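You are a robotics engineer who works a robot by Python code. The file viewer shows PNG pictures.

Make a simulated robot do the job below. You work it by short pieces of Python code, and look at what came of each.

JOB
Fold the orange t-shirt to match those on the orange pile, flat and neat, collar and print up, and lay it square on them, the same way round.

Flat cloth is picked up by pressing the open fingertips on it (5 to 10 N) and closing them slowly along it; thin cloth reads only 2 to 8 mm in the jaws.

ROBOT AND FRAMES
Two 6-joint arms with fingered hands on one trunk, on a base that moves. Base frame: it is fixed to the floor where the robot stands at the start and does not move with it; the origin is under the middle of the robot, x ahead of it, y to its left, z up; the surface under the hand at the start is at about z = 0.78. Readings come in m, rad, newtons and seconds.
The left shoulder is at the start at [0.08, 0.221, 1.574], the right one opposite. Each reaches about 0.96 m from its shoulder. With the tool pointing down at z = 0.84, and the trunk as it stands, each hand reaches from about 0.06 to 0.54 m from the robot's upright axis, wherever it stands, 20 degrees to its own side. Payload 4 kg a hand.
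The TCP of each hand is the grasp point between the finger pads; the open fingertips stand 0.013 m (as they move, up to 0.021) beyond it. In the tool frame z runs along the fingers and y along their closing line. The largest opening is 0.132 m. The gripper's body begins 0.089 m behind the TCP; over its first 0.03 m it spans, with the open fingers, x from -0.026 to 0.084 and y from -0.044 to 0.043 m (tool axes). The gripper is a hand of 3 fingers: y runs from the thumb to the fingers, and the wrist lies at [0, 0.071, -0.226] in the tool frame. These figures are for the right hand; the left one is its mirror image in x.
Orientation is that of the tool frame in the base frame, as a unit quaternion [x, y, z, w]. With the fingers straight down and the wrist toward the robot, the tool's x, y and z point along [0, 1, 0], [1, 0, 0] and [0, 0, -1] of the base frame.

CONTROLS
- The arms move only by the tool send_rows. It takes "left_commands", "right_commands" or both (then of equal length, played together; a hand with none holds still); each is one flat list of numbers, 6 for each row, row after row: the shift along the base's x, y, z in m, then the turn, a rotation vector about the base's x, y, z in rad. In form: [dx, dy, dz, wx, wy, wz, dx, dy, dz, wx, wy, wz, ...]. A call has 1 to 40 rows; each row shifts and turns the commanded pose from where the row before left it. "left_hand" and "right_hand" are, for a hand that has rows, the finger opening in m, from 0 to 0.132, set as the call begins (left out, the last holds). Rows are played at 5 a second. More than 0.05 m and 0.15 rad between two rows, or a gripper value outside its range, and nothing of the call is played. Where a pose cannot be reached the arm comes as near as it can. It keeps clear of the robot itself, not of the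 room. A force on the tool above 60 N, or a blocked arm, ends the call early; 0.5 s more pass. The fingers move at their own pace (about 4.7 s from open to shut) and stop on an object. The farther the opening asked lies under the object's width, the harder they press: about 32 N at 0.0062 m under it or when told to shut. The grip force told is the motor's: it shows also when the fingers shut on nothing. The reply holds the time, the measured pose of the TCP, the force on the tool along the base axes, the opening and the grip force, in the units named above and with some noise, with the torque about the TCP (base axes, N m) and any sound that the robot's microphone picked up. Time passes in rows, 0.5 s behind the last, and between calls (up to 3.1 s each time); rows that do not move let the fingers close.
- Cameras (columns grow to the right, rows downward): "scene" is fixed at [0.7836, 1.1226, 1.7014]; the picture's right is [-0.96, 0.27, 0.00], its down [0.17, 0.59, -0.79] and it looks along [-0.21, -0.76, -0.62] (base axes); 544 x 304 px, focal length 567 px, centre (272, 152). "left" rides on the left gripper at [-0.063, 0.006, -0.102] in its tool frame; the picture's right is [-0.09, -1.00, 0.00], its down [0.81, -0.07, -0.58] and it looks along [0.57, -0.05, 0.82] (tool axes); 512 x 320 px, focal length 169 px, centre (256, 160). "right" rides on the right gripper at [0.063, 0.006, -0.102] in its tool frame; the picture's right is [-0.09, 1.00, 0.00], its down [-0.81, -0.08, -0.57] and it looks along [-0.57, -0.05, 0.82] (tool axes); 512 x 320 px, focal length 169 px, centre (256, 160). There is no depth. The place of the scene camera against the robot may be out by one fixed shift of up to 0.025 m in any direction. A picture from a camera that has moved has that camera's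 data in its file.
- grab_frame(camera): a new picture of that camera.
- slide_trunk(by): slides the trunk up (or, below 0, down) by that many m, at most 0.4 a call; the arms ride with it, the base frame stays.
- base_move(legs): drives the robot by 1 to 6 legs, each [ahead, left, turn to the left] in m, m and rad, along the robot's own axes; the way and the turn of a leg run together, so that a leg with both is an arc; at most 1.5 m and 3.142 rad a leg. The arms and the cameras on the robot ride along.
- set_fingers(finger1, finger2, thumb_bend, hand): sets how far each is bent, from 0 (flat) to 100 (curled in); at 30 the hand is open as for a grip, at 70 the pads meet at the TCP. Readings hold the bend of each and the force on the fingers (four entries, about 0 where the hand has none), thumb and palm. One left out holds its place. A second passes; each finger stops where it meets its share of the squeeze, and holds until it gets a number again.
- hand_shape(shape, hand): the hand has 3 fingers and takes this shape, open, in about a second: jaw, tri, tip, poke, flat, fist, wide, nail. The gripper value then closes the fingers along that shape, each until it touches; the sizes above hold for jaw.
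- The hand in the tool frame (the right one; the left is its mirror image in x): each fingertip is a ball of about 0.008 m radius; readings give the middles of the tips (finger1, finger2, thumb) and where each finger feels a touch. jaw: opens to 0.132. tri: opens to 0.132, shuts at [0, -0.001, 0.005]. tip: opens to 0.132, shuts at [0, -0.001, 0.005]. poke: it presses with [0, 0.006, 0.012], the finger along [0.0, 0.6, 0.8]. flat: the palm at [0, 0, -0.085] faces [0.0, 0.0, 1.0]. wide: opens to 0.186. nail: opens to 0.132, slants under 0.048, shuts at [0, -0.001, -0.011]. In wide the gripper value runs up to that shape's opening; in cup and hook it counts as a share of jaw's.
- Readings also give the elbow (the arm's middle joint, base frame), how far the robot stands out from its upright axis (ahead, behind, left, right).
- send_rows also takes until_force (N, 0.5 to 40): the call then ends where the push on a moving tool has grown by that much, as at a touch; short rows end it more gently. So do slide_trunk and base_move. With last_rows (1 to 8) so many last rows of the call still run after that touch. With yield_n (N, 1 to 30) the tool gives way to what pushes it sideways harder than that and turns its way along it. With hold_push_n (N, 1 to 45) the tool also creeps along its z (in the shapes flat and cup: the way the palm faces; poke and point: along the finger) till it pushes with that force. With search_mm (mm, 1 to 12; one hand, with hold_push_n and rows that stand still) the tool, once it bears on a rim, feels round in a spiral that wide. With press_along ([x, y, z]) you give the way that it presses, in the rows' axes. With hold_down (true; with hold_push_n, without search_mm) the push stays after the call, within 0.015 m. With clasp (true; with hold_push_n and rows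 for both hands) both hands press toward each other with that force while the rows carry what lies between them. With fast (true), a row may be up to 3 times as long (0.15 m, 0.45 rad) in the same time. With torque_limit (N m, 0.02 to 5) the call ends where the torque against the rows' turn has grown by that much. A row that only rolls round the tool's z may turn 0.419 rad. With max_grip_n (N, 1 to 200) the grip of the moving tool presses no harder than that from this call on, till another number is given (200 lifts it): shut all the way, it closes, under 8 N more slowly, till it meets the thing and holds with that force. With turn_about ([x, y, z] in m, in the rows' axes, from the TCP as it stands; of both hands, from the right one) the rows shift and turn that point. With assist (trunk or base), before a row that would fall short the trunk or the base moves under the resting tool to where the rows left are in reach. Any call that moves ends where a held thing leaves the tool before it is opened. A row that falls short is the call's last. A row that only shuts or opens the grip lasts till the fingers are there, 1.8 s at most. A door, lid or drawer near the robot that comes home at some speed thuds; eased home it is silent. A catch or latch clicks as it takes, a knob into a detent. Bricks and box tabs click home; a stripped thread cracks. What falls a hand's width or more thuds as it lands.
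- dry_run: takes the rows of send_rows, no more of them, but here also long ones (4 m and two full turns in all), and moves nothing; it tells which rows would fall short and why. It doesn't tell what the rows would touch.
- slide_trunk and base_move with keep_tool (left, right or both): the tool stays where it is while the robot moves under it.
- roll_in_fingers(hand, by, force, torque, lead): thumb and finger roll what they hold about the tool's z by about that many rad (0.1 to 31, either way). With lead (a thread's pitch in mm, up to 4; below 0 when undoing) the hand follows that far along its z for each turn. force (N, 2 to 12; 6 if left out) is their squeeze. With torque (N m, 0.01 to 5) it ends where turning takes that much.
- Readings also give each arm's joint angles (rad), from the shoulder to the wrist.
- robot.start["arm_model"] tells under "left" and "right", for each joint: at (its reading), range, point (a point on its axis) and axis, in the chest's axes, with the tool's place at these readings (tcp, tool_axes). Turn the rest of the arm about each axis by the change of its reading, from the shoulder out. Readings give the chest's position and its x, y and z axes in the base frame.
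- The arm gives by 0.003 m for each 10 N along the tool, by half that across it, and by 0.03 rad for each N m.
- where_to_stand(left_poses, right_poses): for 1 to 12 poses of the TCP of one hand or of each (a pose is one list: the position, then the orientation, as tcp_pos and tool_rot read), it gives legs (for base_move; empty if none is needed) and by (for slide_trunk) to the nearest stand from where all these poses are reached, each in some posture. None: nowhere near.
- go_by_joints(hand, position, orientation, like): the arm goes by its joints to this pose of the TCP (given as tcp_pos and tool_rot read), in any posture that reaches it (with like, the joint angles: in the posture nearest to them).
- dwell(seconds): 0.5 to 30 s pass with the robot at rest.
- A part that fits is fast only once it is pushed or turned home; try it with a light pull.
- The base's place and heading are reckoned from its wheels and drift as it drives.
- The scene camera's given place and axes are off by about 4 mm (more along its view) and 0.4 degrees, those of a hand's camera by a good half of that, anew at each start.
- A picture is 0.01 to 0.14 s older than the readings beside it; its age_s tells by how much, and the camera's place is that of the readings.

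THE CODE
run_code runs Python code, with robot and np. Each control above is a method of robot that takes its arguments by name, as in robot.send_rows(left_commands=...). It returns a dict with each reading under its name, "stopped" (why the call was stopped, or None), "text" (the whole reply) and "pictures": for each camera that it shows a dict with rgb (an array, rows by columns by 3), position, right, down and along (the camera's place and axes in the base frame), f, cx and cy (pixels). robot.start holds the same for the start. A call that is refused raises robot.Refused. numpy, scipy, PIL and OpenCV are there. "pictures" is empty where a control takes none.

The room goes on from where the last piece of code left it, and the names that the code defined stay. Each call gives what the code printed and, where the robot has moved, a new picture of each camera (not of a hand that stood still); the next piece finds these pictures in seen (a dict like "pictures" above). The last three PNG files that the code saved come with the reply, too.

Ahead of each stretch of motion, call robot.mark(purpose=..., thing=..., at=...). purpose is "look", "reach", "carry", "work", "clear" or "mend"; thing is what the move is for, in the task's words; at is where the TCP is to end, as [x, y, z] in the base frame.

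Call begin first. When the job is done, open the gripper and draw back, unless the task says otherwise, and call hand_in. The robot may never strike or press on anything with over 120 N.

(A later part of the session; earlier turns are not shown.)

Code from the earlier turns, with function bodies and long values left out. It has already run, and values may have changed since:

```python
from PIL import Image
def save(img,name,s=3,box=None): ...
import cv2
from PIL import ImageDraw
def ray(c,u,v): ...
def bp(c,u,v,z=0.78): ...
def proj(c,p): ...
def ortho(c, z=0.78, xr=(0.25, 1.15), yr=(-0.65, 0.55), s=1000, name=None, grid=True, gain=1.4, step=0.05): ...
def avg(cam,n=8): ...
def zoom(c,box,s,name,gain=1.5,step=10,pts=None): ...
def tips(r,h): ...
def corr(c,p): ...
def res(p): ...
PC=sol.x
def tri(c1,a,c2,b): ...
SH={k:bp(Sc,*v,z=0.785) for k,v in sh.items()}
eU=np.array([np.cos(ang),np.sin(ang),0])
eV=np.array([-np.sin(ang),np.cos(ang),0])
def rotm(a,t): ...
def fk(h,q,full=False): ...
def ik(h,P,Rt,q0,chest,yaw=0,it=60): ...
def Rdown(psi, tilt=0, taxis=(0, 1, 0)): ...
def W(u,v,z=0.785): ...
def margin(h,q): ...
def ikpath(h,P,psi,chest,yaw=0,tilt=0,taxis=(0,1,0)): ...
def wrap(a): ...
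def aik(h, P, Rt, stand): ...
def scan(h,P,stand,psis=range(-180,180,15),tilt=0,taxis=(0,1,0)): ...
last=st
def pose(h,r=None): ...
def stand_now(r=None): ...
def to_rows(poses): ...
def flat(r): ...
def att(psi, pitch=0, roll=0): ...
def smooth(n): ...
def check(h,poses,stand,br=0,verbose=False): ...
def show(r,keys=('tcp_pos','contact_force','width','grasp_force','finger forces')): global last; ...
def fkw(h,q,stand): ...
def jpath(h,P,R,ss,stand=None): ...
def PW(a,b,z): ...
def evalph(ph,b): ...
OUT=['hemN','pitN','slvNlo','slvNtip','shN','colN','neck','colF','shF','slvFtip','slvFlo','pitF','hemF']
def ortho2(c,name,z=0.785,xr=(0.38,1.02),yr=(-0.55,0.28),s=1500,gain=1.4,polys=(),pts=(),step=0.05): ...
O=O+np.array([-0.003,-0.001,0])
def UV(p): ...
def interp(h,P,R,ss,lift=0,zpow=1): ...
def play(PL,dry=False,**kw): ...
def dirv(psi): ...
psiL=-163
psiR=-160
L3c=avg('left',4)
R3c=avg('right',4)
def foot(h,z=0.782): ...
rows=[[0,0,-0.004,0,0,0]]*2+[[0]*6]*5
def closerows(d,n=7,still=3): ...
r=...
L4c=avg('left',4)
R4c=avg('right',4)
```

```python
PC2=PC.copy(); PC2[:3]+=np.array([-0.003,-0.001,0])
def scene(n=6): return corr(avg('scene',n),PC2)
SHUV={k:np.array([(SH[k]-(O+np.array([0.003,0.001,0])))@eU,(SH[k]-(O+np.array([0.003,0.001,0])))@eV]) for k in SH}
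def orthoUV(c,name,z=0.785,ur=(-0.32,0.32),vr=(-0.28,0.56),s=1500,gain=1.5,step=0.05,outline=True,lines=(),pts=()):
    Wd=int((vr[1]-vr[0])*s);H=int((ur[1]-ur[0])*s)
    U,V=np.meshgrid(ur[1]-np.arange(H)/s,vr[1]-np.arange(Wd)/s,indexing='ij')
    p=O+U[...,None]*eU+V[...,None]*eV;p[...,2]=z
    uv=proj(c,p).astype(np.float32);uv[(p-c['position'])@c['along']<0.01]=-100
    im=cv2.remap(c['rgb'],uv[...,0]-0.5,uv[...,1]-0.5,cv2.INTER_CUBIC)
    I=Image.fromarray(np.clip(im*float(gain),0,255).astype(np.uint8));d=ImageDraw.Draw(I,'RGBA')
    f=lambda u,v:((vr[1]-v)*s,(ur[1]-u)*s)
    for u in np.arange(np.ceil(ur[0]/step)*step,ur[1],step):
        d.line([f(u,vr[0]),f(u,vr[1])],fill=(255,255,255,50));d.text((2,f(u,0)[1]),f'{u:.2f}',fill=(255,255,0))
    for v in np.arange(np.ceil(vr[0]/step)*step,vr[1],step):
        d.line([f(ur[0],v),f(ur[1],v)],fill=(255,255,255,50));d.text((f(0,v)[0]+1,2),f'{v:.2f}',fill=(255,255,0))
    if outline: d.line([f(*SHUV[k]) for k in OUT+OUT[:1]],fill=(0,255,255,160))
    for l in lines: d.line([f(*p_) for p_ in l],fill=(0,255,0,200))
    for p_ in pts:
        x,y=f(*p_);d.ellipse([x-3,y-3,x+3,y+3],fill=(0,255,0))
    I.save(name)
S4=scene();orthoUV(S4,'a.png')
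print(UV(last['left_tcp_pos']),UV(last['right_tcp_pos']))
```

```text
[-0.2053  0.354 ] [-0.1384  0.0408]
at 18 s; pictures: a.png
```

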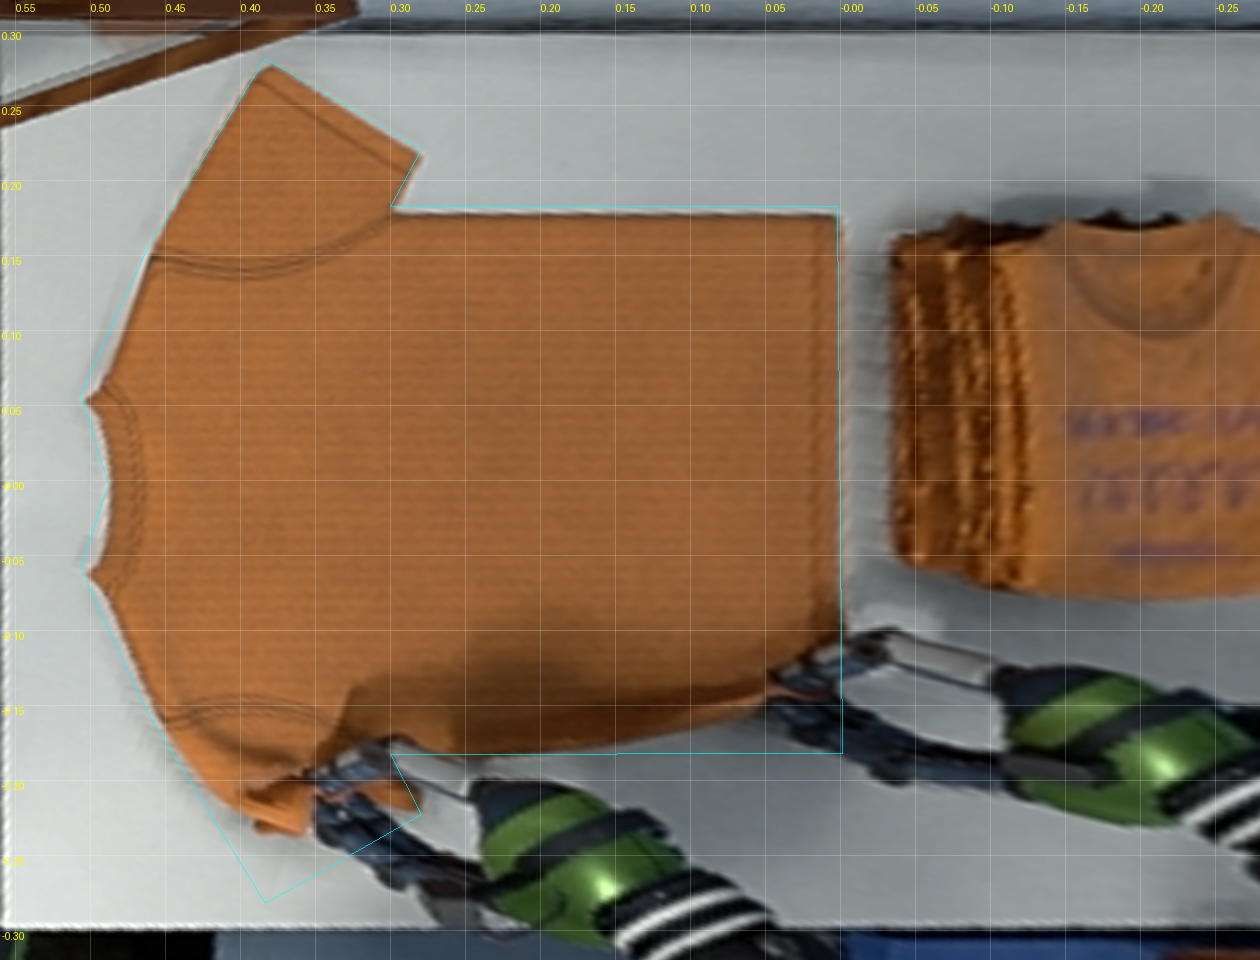

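```python
def arc(h,u1,v1,z1,H,psi0,psi1,p0,p1,ss,start=None):
    P0_,R0_=start or pose(h); u0,v0=UV(P0_); out=[]
    for s in ss:
        c=(1-np.cos(np.pi*s))/2; c=0.5*c+0.5*s
        z=P0_[2]+(z1-P0_[2])*s+H*np.sin(np.pi*s)
        out.append((W(u0+(u1-u0)*c,v0+(v1-v0)*c,z),att(psi0+(psi1-psi0)*s,p0+(p1-p0)*s)))
    out[0]=(P0_,R0_)
    return out
ss=np.linspace(0,1,21)
ARC={'left':arc('left',-0.007,0.352,0.812,0.085,-163,-172,1.5,22,ss),'right':arc('right',-0.074,0.040,0.809,0.036,-160,-161,1.7,22,ss)}
for h in ARC: check(h,ARC[h],stand_now())
play(ARC,dry=True)
r=play({h:ARC[h][:11] for h in ARC})
```

```text
left margins 0.41 0.37 0.34 0.30 0.28 0.26 0.26 0.26 0.27 0.29 0.31 0.35 0.37 0.34 0.32 0.30 0.28 0.27 0.25 0.24 0.23 | max step 0.09 | max D 0.524 | min elbow z 1.02
right margins 0.27 0.25 0.23 0.22 0.21 0.19 0.18 0.17 0.16 0.16 0.15 0.15 0.14 0.14 0.13 0.13 0.13 0.12 0.12 0.12 0.12 | max step 0.04 | max D 0.546 | min elbow z 1.02
every row is in reach
left fingertips at the last pose, as now bent (base frame): [[0.701, 0.067, 0.806], [0.703, 0.043, 0.806], [0.713, 0.057, 0.802]]
right fingertips at the last pose, as now bent (base frame): [[0.658, -0.273, 0.804], [0.649, -0.251, 0.804], [0.665, -0.258, 0.801]]
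t 21.4 stopped: None | base [0.2243, -0.0563, -0.193] chest [0.224, -0.0565, 1.4003]
   left tcp_pos=[0.6088, 0.0507, 0.8861] contact_force=[-1.2, 0.0, -0.9] width=0.0 grasp_force=31.6 finger forces=[0.0, 0.1, 0.2, 0.0, 0.1, 0.0]
   right tcp_pos=[0.6274, -0.2614, 0.8351] contact_force=[-0.2, 0.1, 0.5] width=0.0 grasp_force=32.2 finger forces=[0.0, 0.0, 0.0, 0.0, 0.0, 0.1]
at 21 s; pictures: scene, right, left
```

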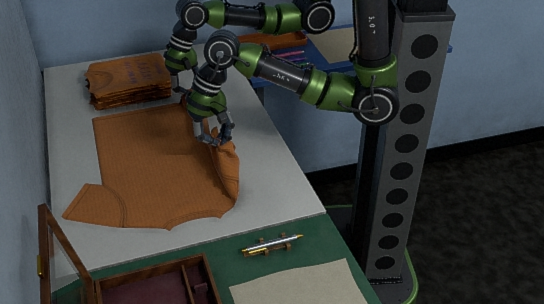

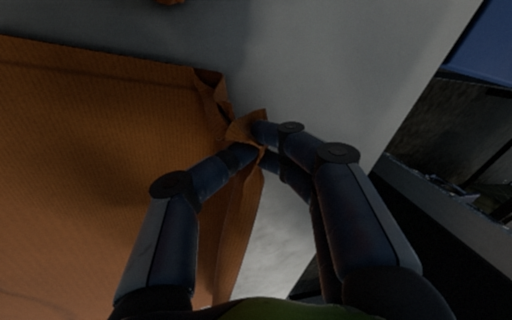

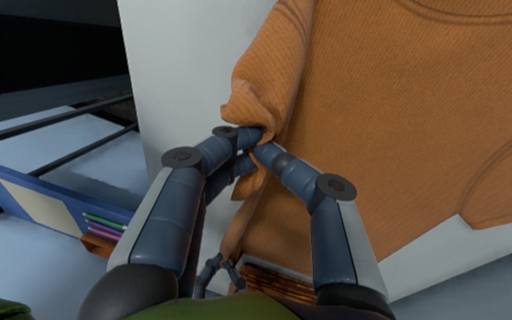

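```python
S5=scene();L5=avg('left',4);R5=avg('right',4)
zoom(S5,(140,70,270,240),6,'a.png',step=0,gain=1.8)
zoom(L5,(120,0,400,320),3,'b.png',step=0,gain=1.3)
zoom(R5,(120,30,400,320),4,'c.png',step=0,gain=2.5)
```

```text
at 21 s; pictures: a.png, b.png, c.png
```

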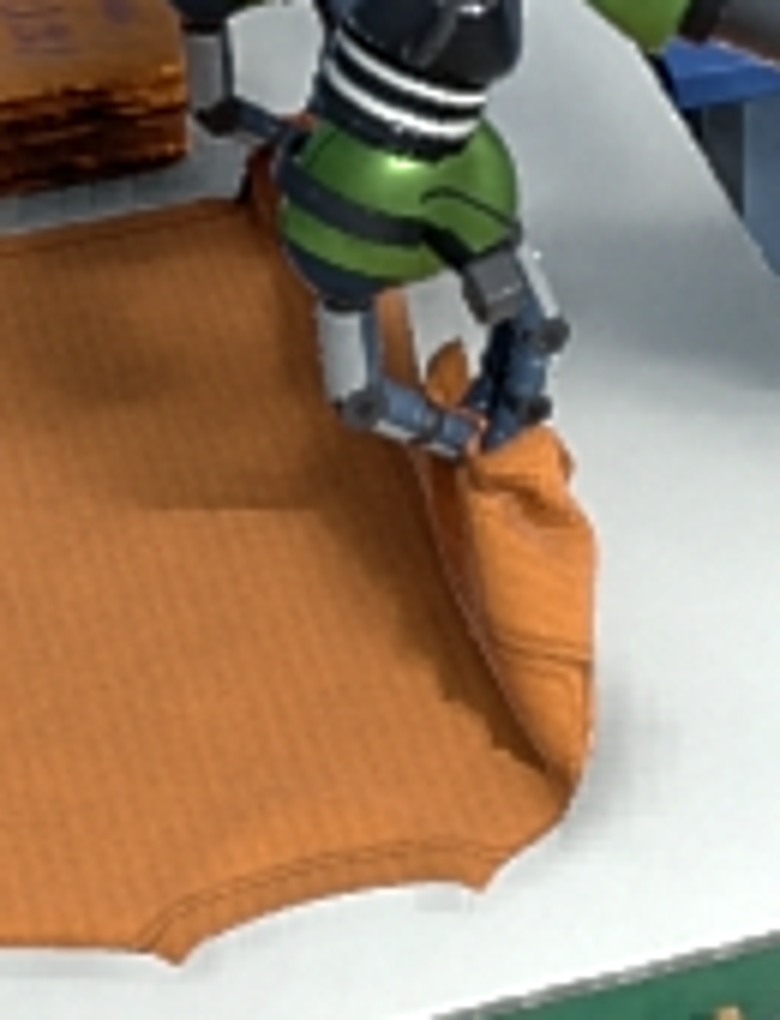

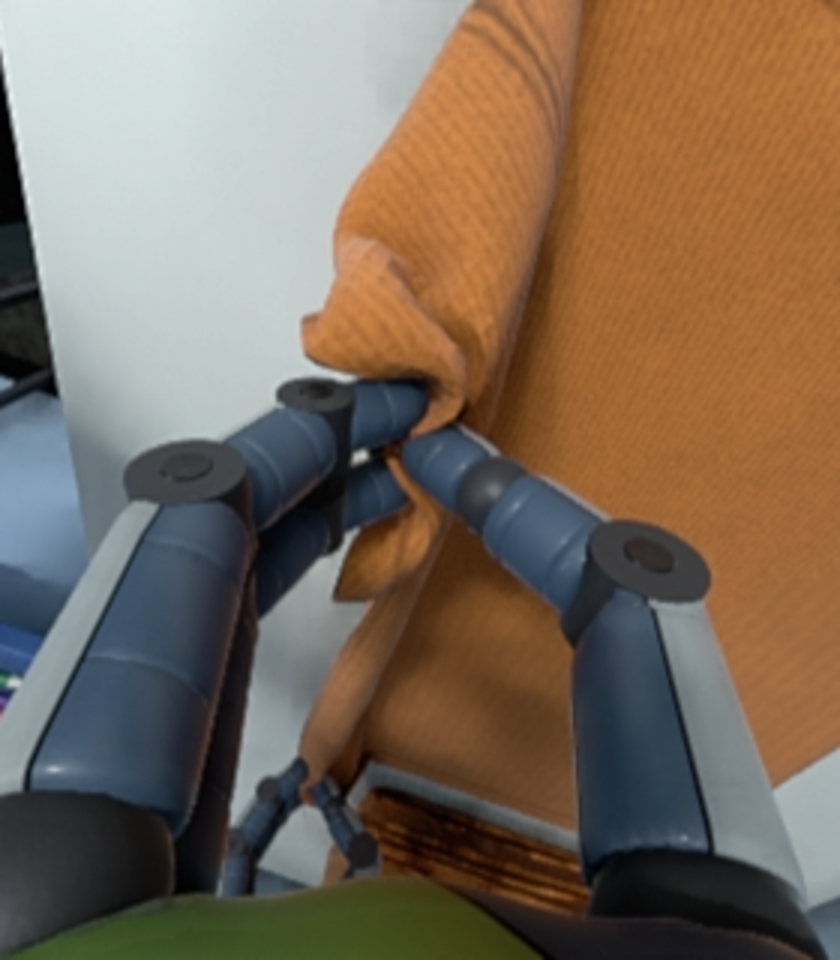

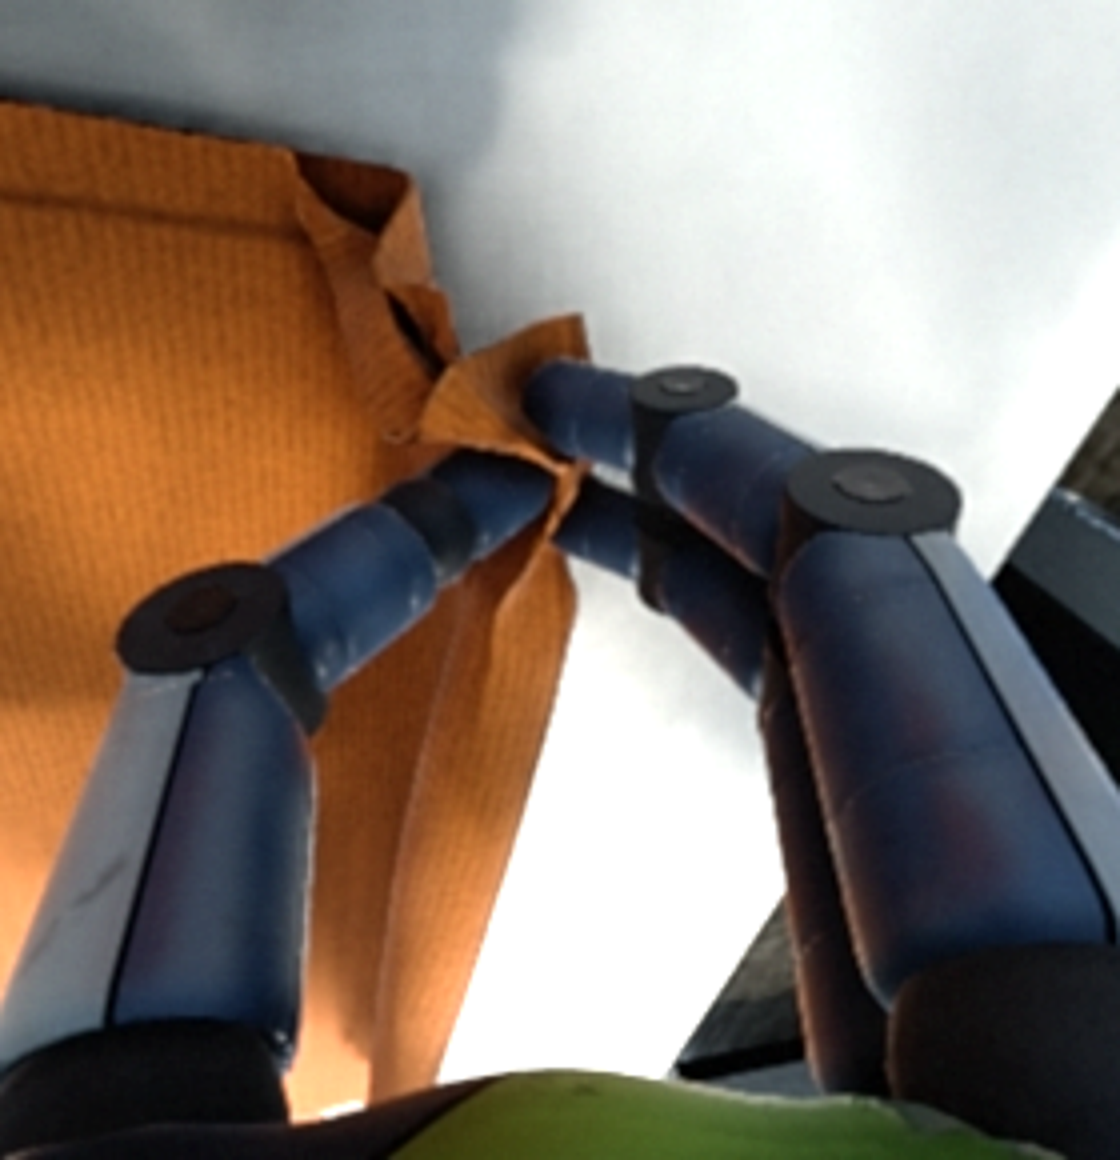

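```python
PL={h:[pose(h)]+ARC[h][11:] for h in ARC}
r=play(PL)
def views(sb=(80,70,270,245)):
    global Sx,Lx,Rx
    Sx=scene();Lx=avg('left',4);Rx=avg('right',4)
    zoom(Sx,sb,6,'a.png',step=0,gain=1.8)
    zoom(Lx,(60,0,460,320),3,'b.png',step=0,gain=1.3)
    zoom(Rx,(60,0,460,320),3,'c.png',step=0,gain=2.2)
views()
```

```text
t 24.0 stopped: None | base [0.2243, -0.0563, -0.193] chest [0.225, -0.0565, 1.4004]
   left tcp_pos=[0.707, 0.0563, 0.8121] contact_force=[-0.1, -0.8, 0.8] width=0.0 grasp_force=32.0 finger forces=[0.0, 0.0, 0.0, 0.0, 0.1, 0.0]
   right tcp_pos=[0.66, -0.26, 0.8089] contact_force=[1.1, 0.7, 1.9] width=0.0 grasp_force=32.7 finger forces=[0.0, 0.0, 0.0, 0.1, 0.1, 0.1]
at 24 s; pictures: scene, right, left, a.png, b.png, c.png
```

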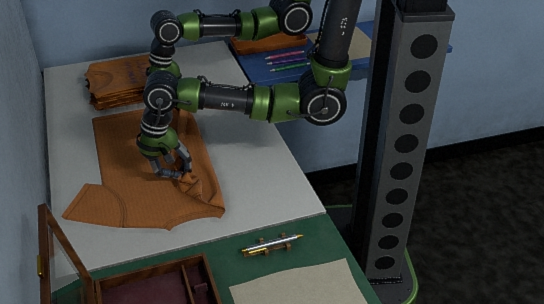

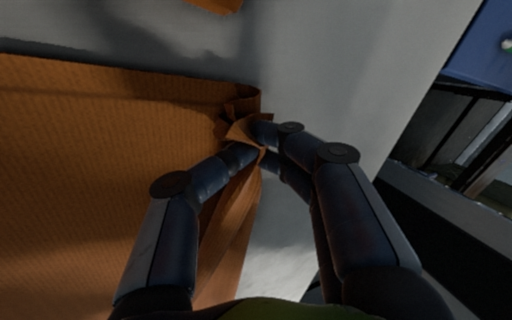

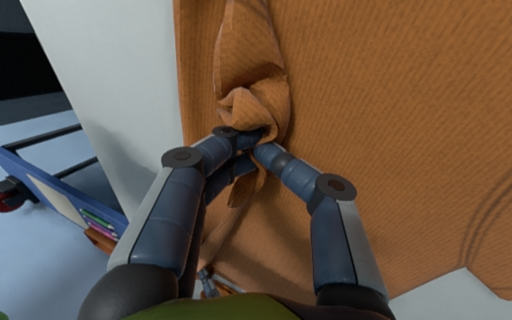

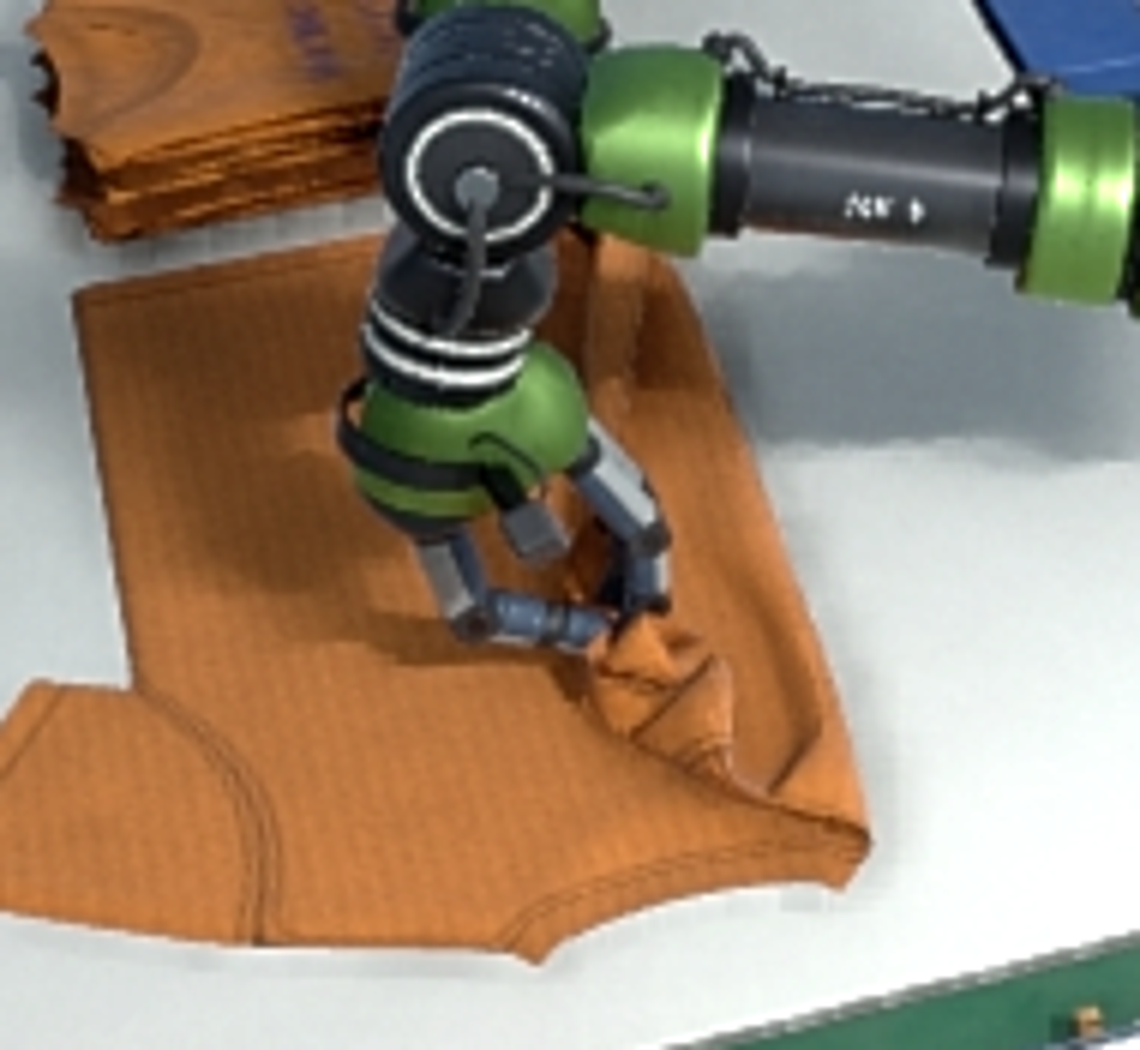

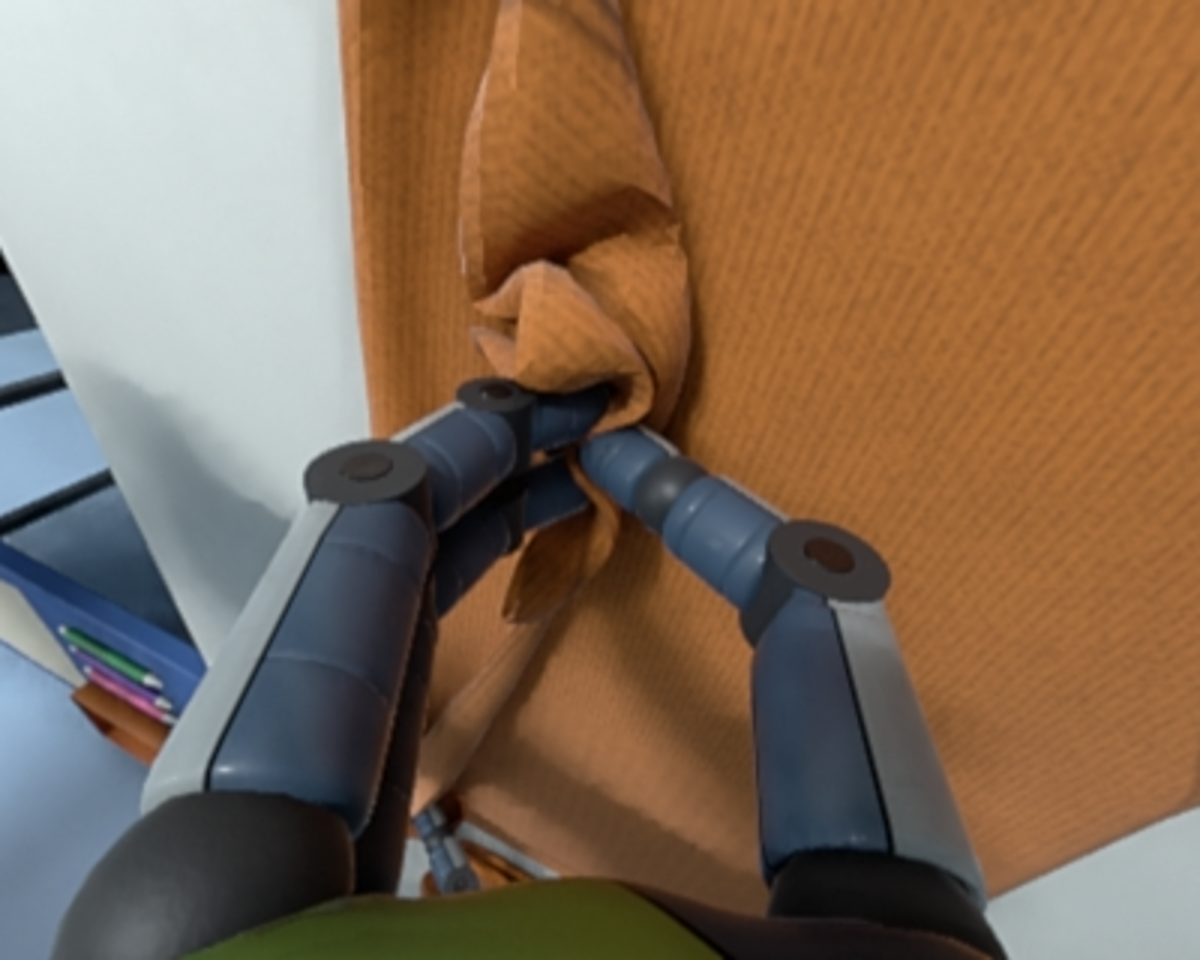

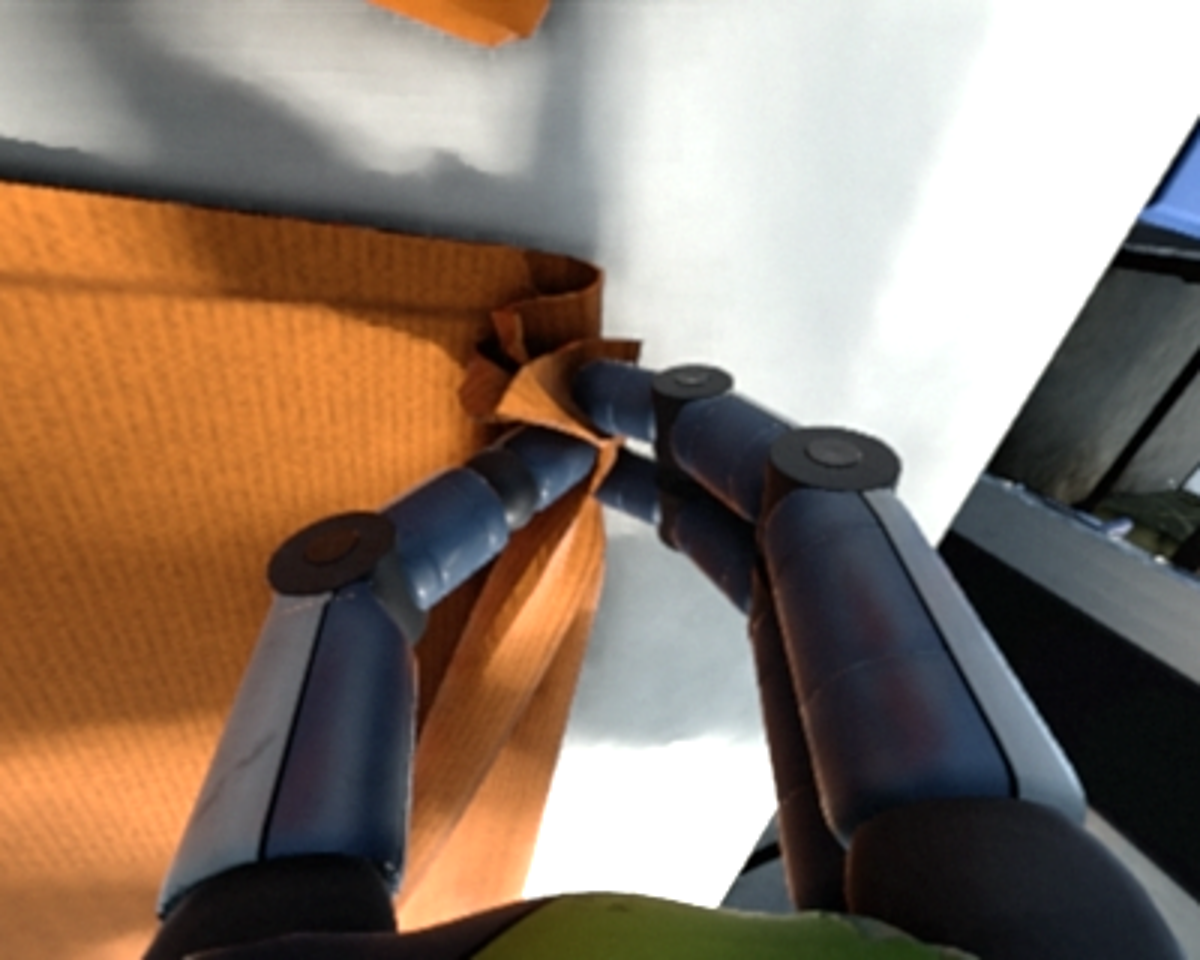

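```python
FL=[[(-0.1015,-0.05),(-0.1015,0.55)],[(0.0935,-0.05),(0.0935,0.55)]]
orthoUV(Sx,'a.png',z=0.788,lines=FL,ur=(-0.2,0.3),vr=(-0.1,0.56),s=1800)
orthoUV(Rx,'b.png',z=0.788,lines=FL,ur=(-0.2,0.1),vr=(-0.1,0.4),s=2200,gain=2.2)
orthoUV(Lx,'c.png',z=0.788,lines=FL,ur=(-0.2,0.1),vr=(0,0.5),s=2200,gain=1.3)
```

```text
at 24 s; pictures: a.png, b.png, c.png
```

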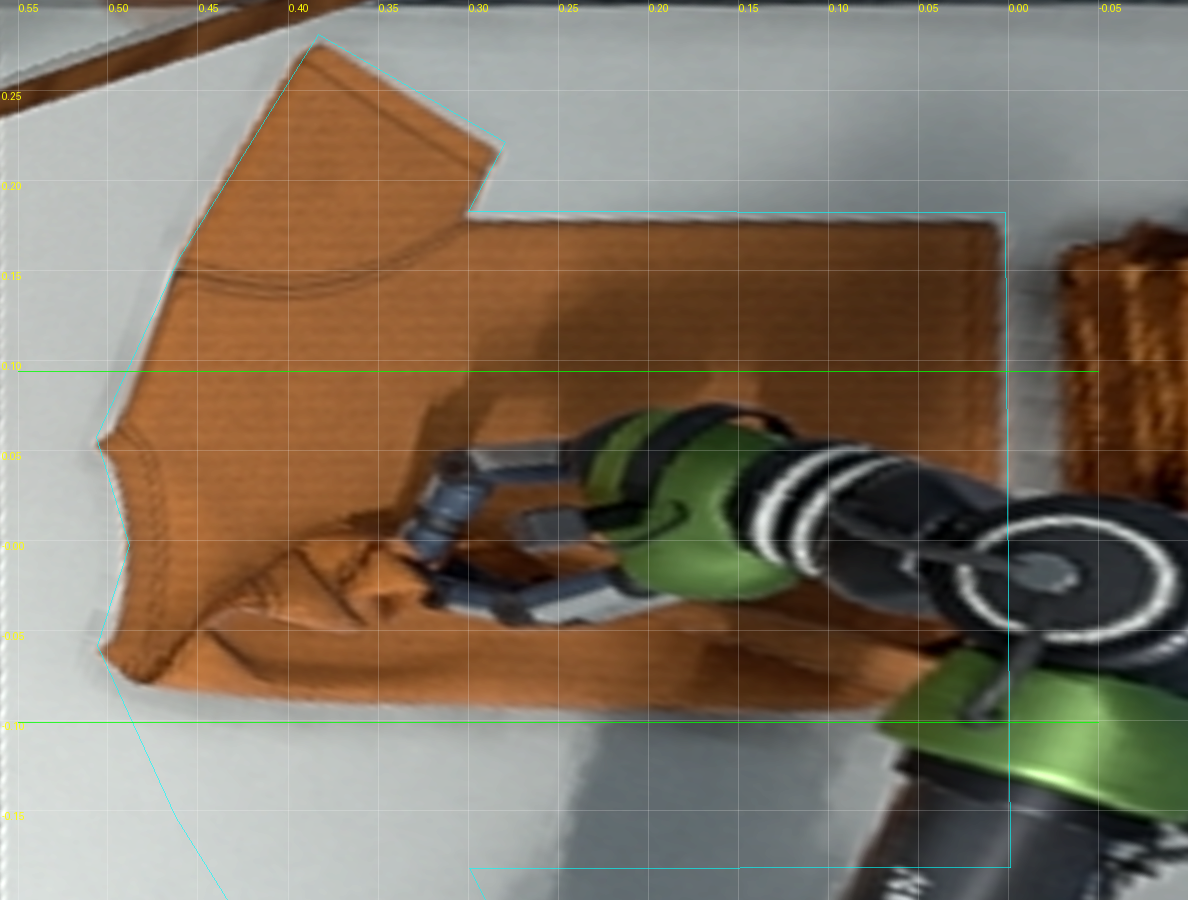

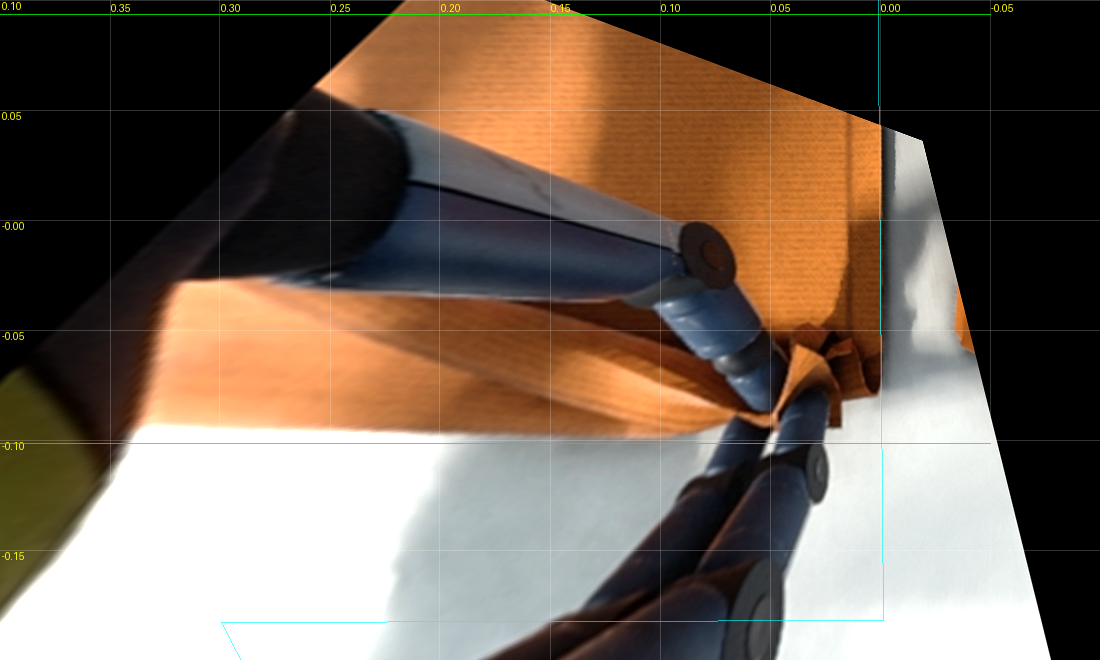

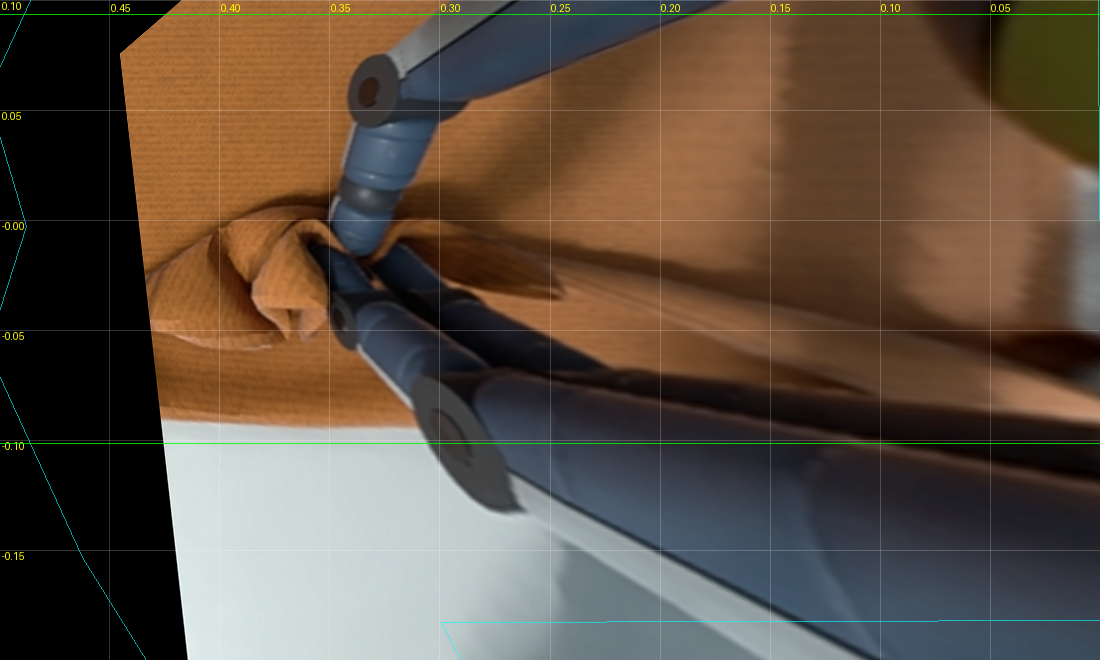

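```python
ss=smooth(4)
PL={'left':interp('left',W(-0.022,0.354,0.811),pose('left')[1],ss),'right':interp('right',W(-0.088,0.040,0.807),pose('right')[1],ss)}
r=play(PL)
Sx=scene();Lx=avg('left',4);Rx=avg('right',4)
orthoUV(Sx,'a.png',z=0.788,lines=FL,ur=(-0.2,0.3),vr=(-0.1,0.56),s=1800)
orthoUV(Rx,'b.png',z=0.788,lines=FL,ur=(-0.2,0.1),vr=(-0.1,0.4),s=2200,gain=2.2)
```

```text
t 25.8 stopped: None | base [0.2243, -0.0563, -0.193] chest [0.2247, -0.0565, 1.4003]
   left tcp_pos=[0.6931, 0.0565, 0.8112] contact_force=[-0.2, -0.4, 0.3] width=0.0 grasp_force=31.8 finger forces=[0.0, 0.1, 0.1, 0.0, 0.1, 0.0]
   right tcp_pos=[0.646, -0.2606, 0.8071] contact_force=[0.6, 0.7, 1.7] width=0.0 grasp_force=32.6 finger forces=[0.1, 0.0, 0.0, 0.0, 0.0, 0.0]
at 26 s; pictures: scene, right, left, a.png, b.png
```

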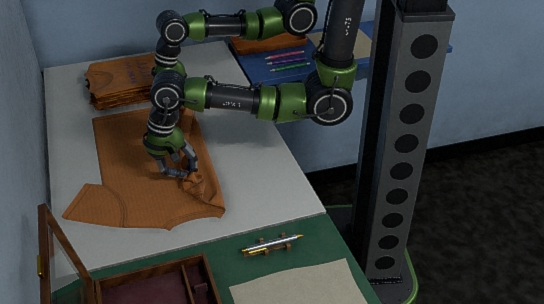

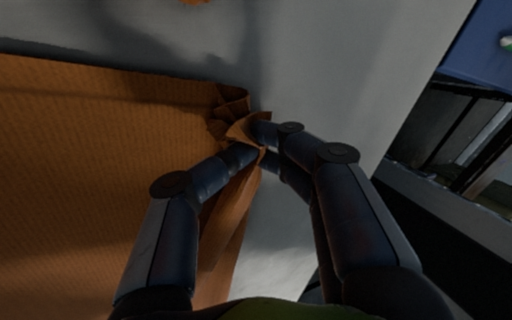

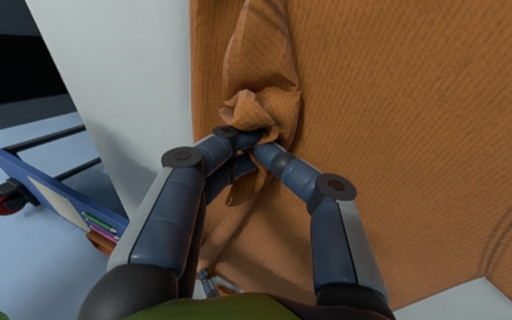

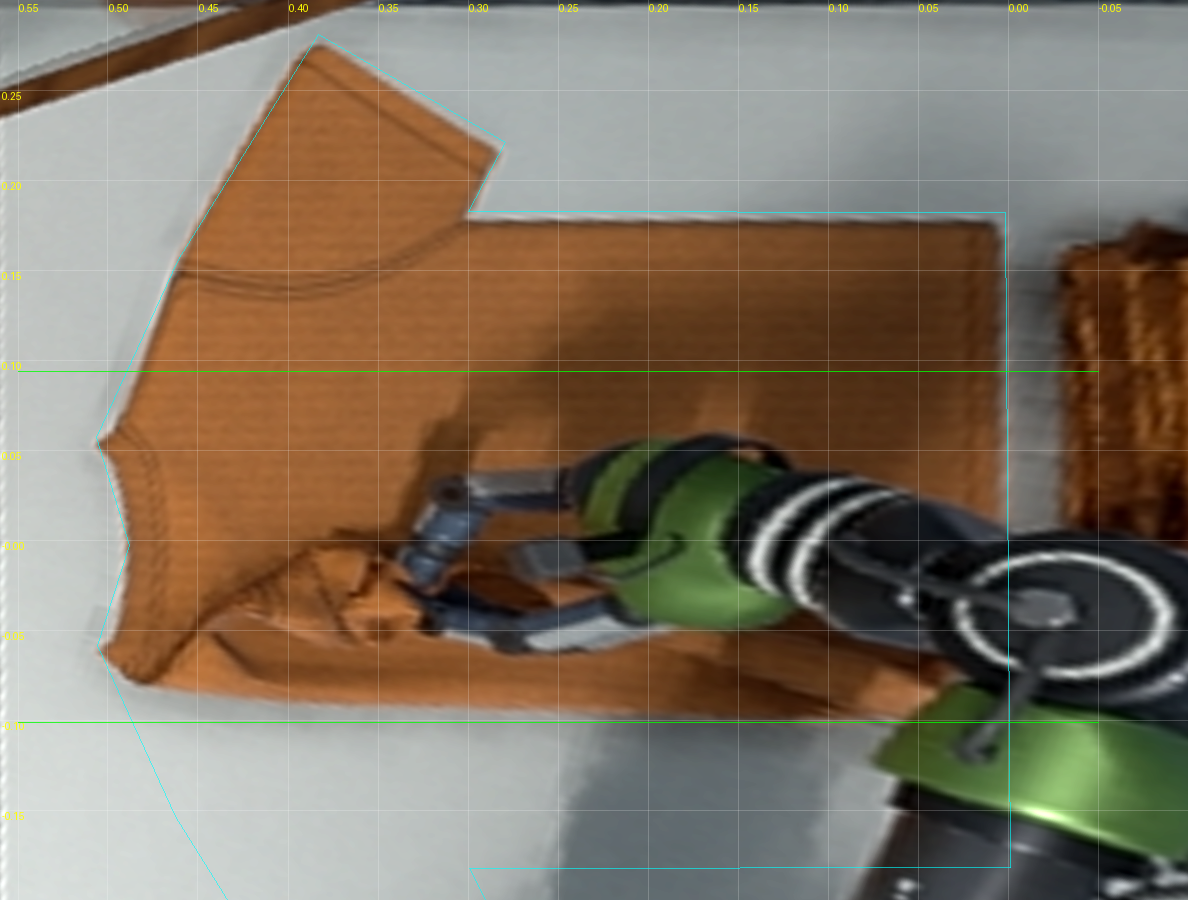

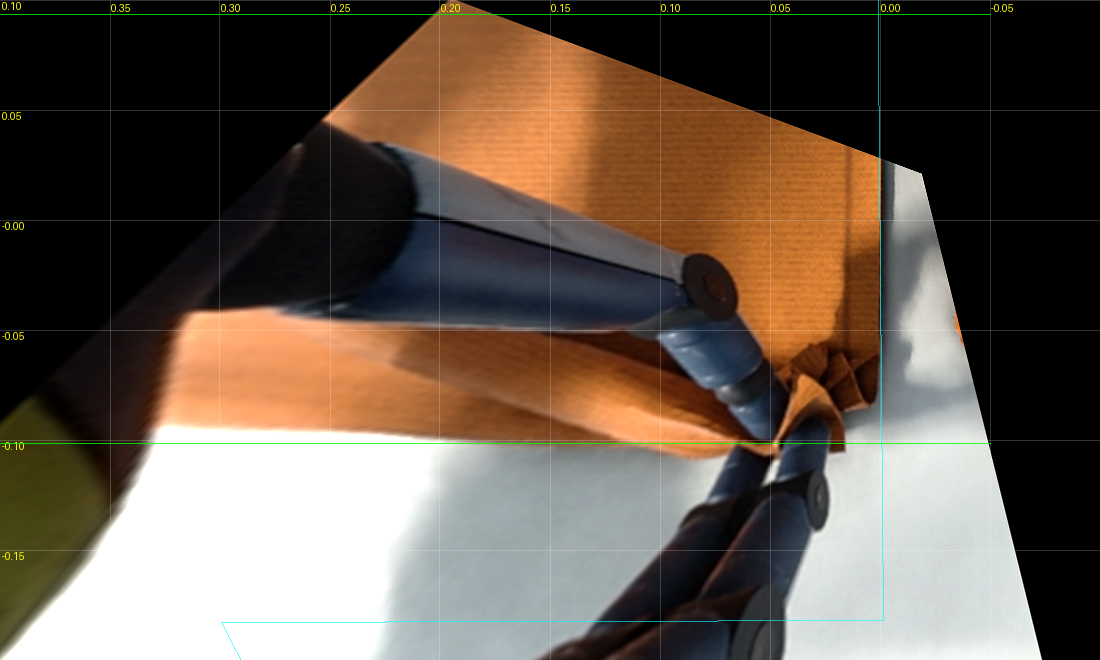

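```python
ss=smooth(7)
PL={'left':interp('left',W(0.010,0.354,0.811),att(-172,0),ss),'right':interp('right',W(-0.050,0.038,0.808),att(-161,-4),ss)}
for h in PL: check(h,PL[h],stand_now())
r=play(PL,left_hand=0.036,right_hand=0.036)
views()
```

```text
left margins 0.24 0.25 0.26 0.28 0.30 0.33 0.35 0.37 | max step 0.06 | max D 0.514 | min elbow z 1.02
right margins 0.12 0.13 0.14 0.16 0.19 0.22 0.25 0.27 | max step 0.08 | max D 0.537 | min elbow z 1.02
t 29.1 stopped: None | base [0.2243, -0.0563, -0.193] chest [0.2241, -0.0565, 1.4003]
   left tcp_pos=[0.7239, 0.0583, 0.8113] contact_force=[0.3, 0.1, -0.3] width=0.0375 grasp_force=0.1 finger forces=[0.0, 0.0, 0.0, 0.0, 0.0, 0.0]
   right tcp_pos=[0.6828, -0.2606, 0.8087] contact_force=[-0.4, -0.6, -0.5] width=0.037 grasp_force=0.1 finger forces=[0.1, 0.0, 0.1, 0.0, 0.0, 0.1]
at 29 s; pictures: scene, right, left, a.png, b.png, c.png
```

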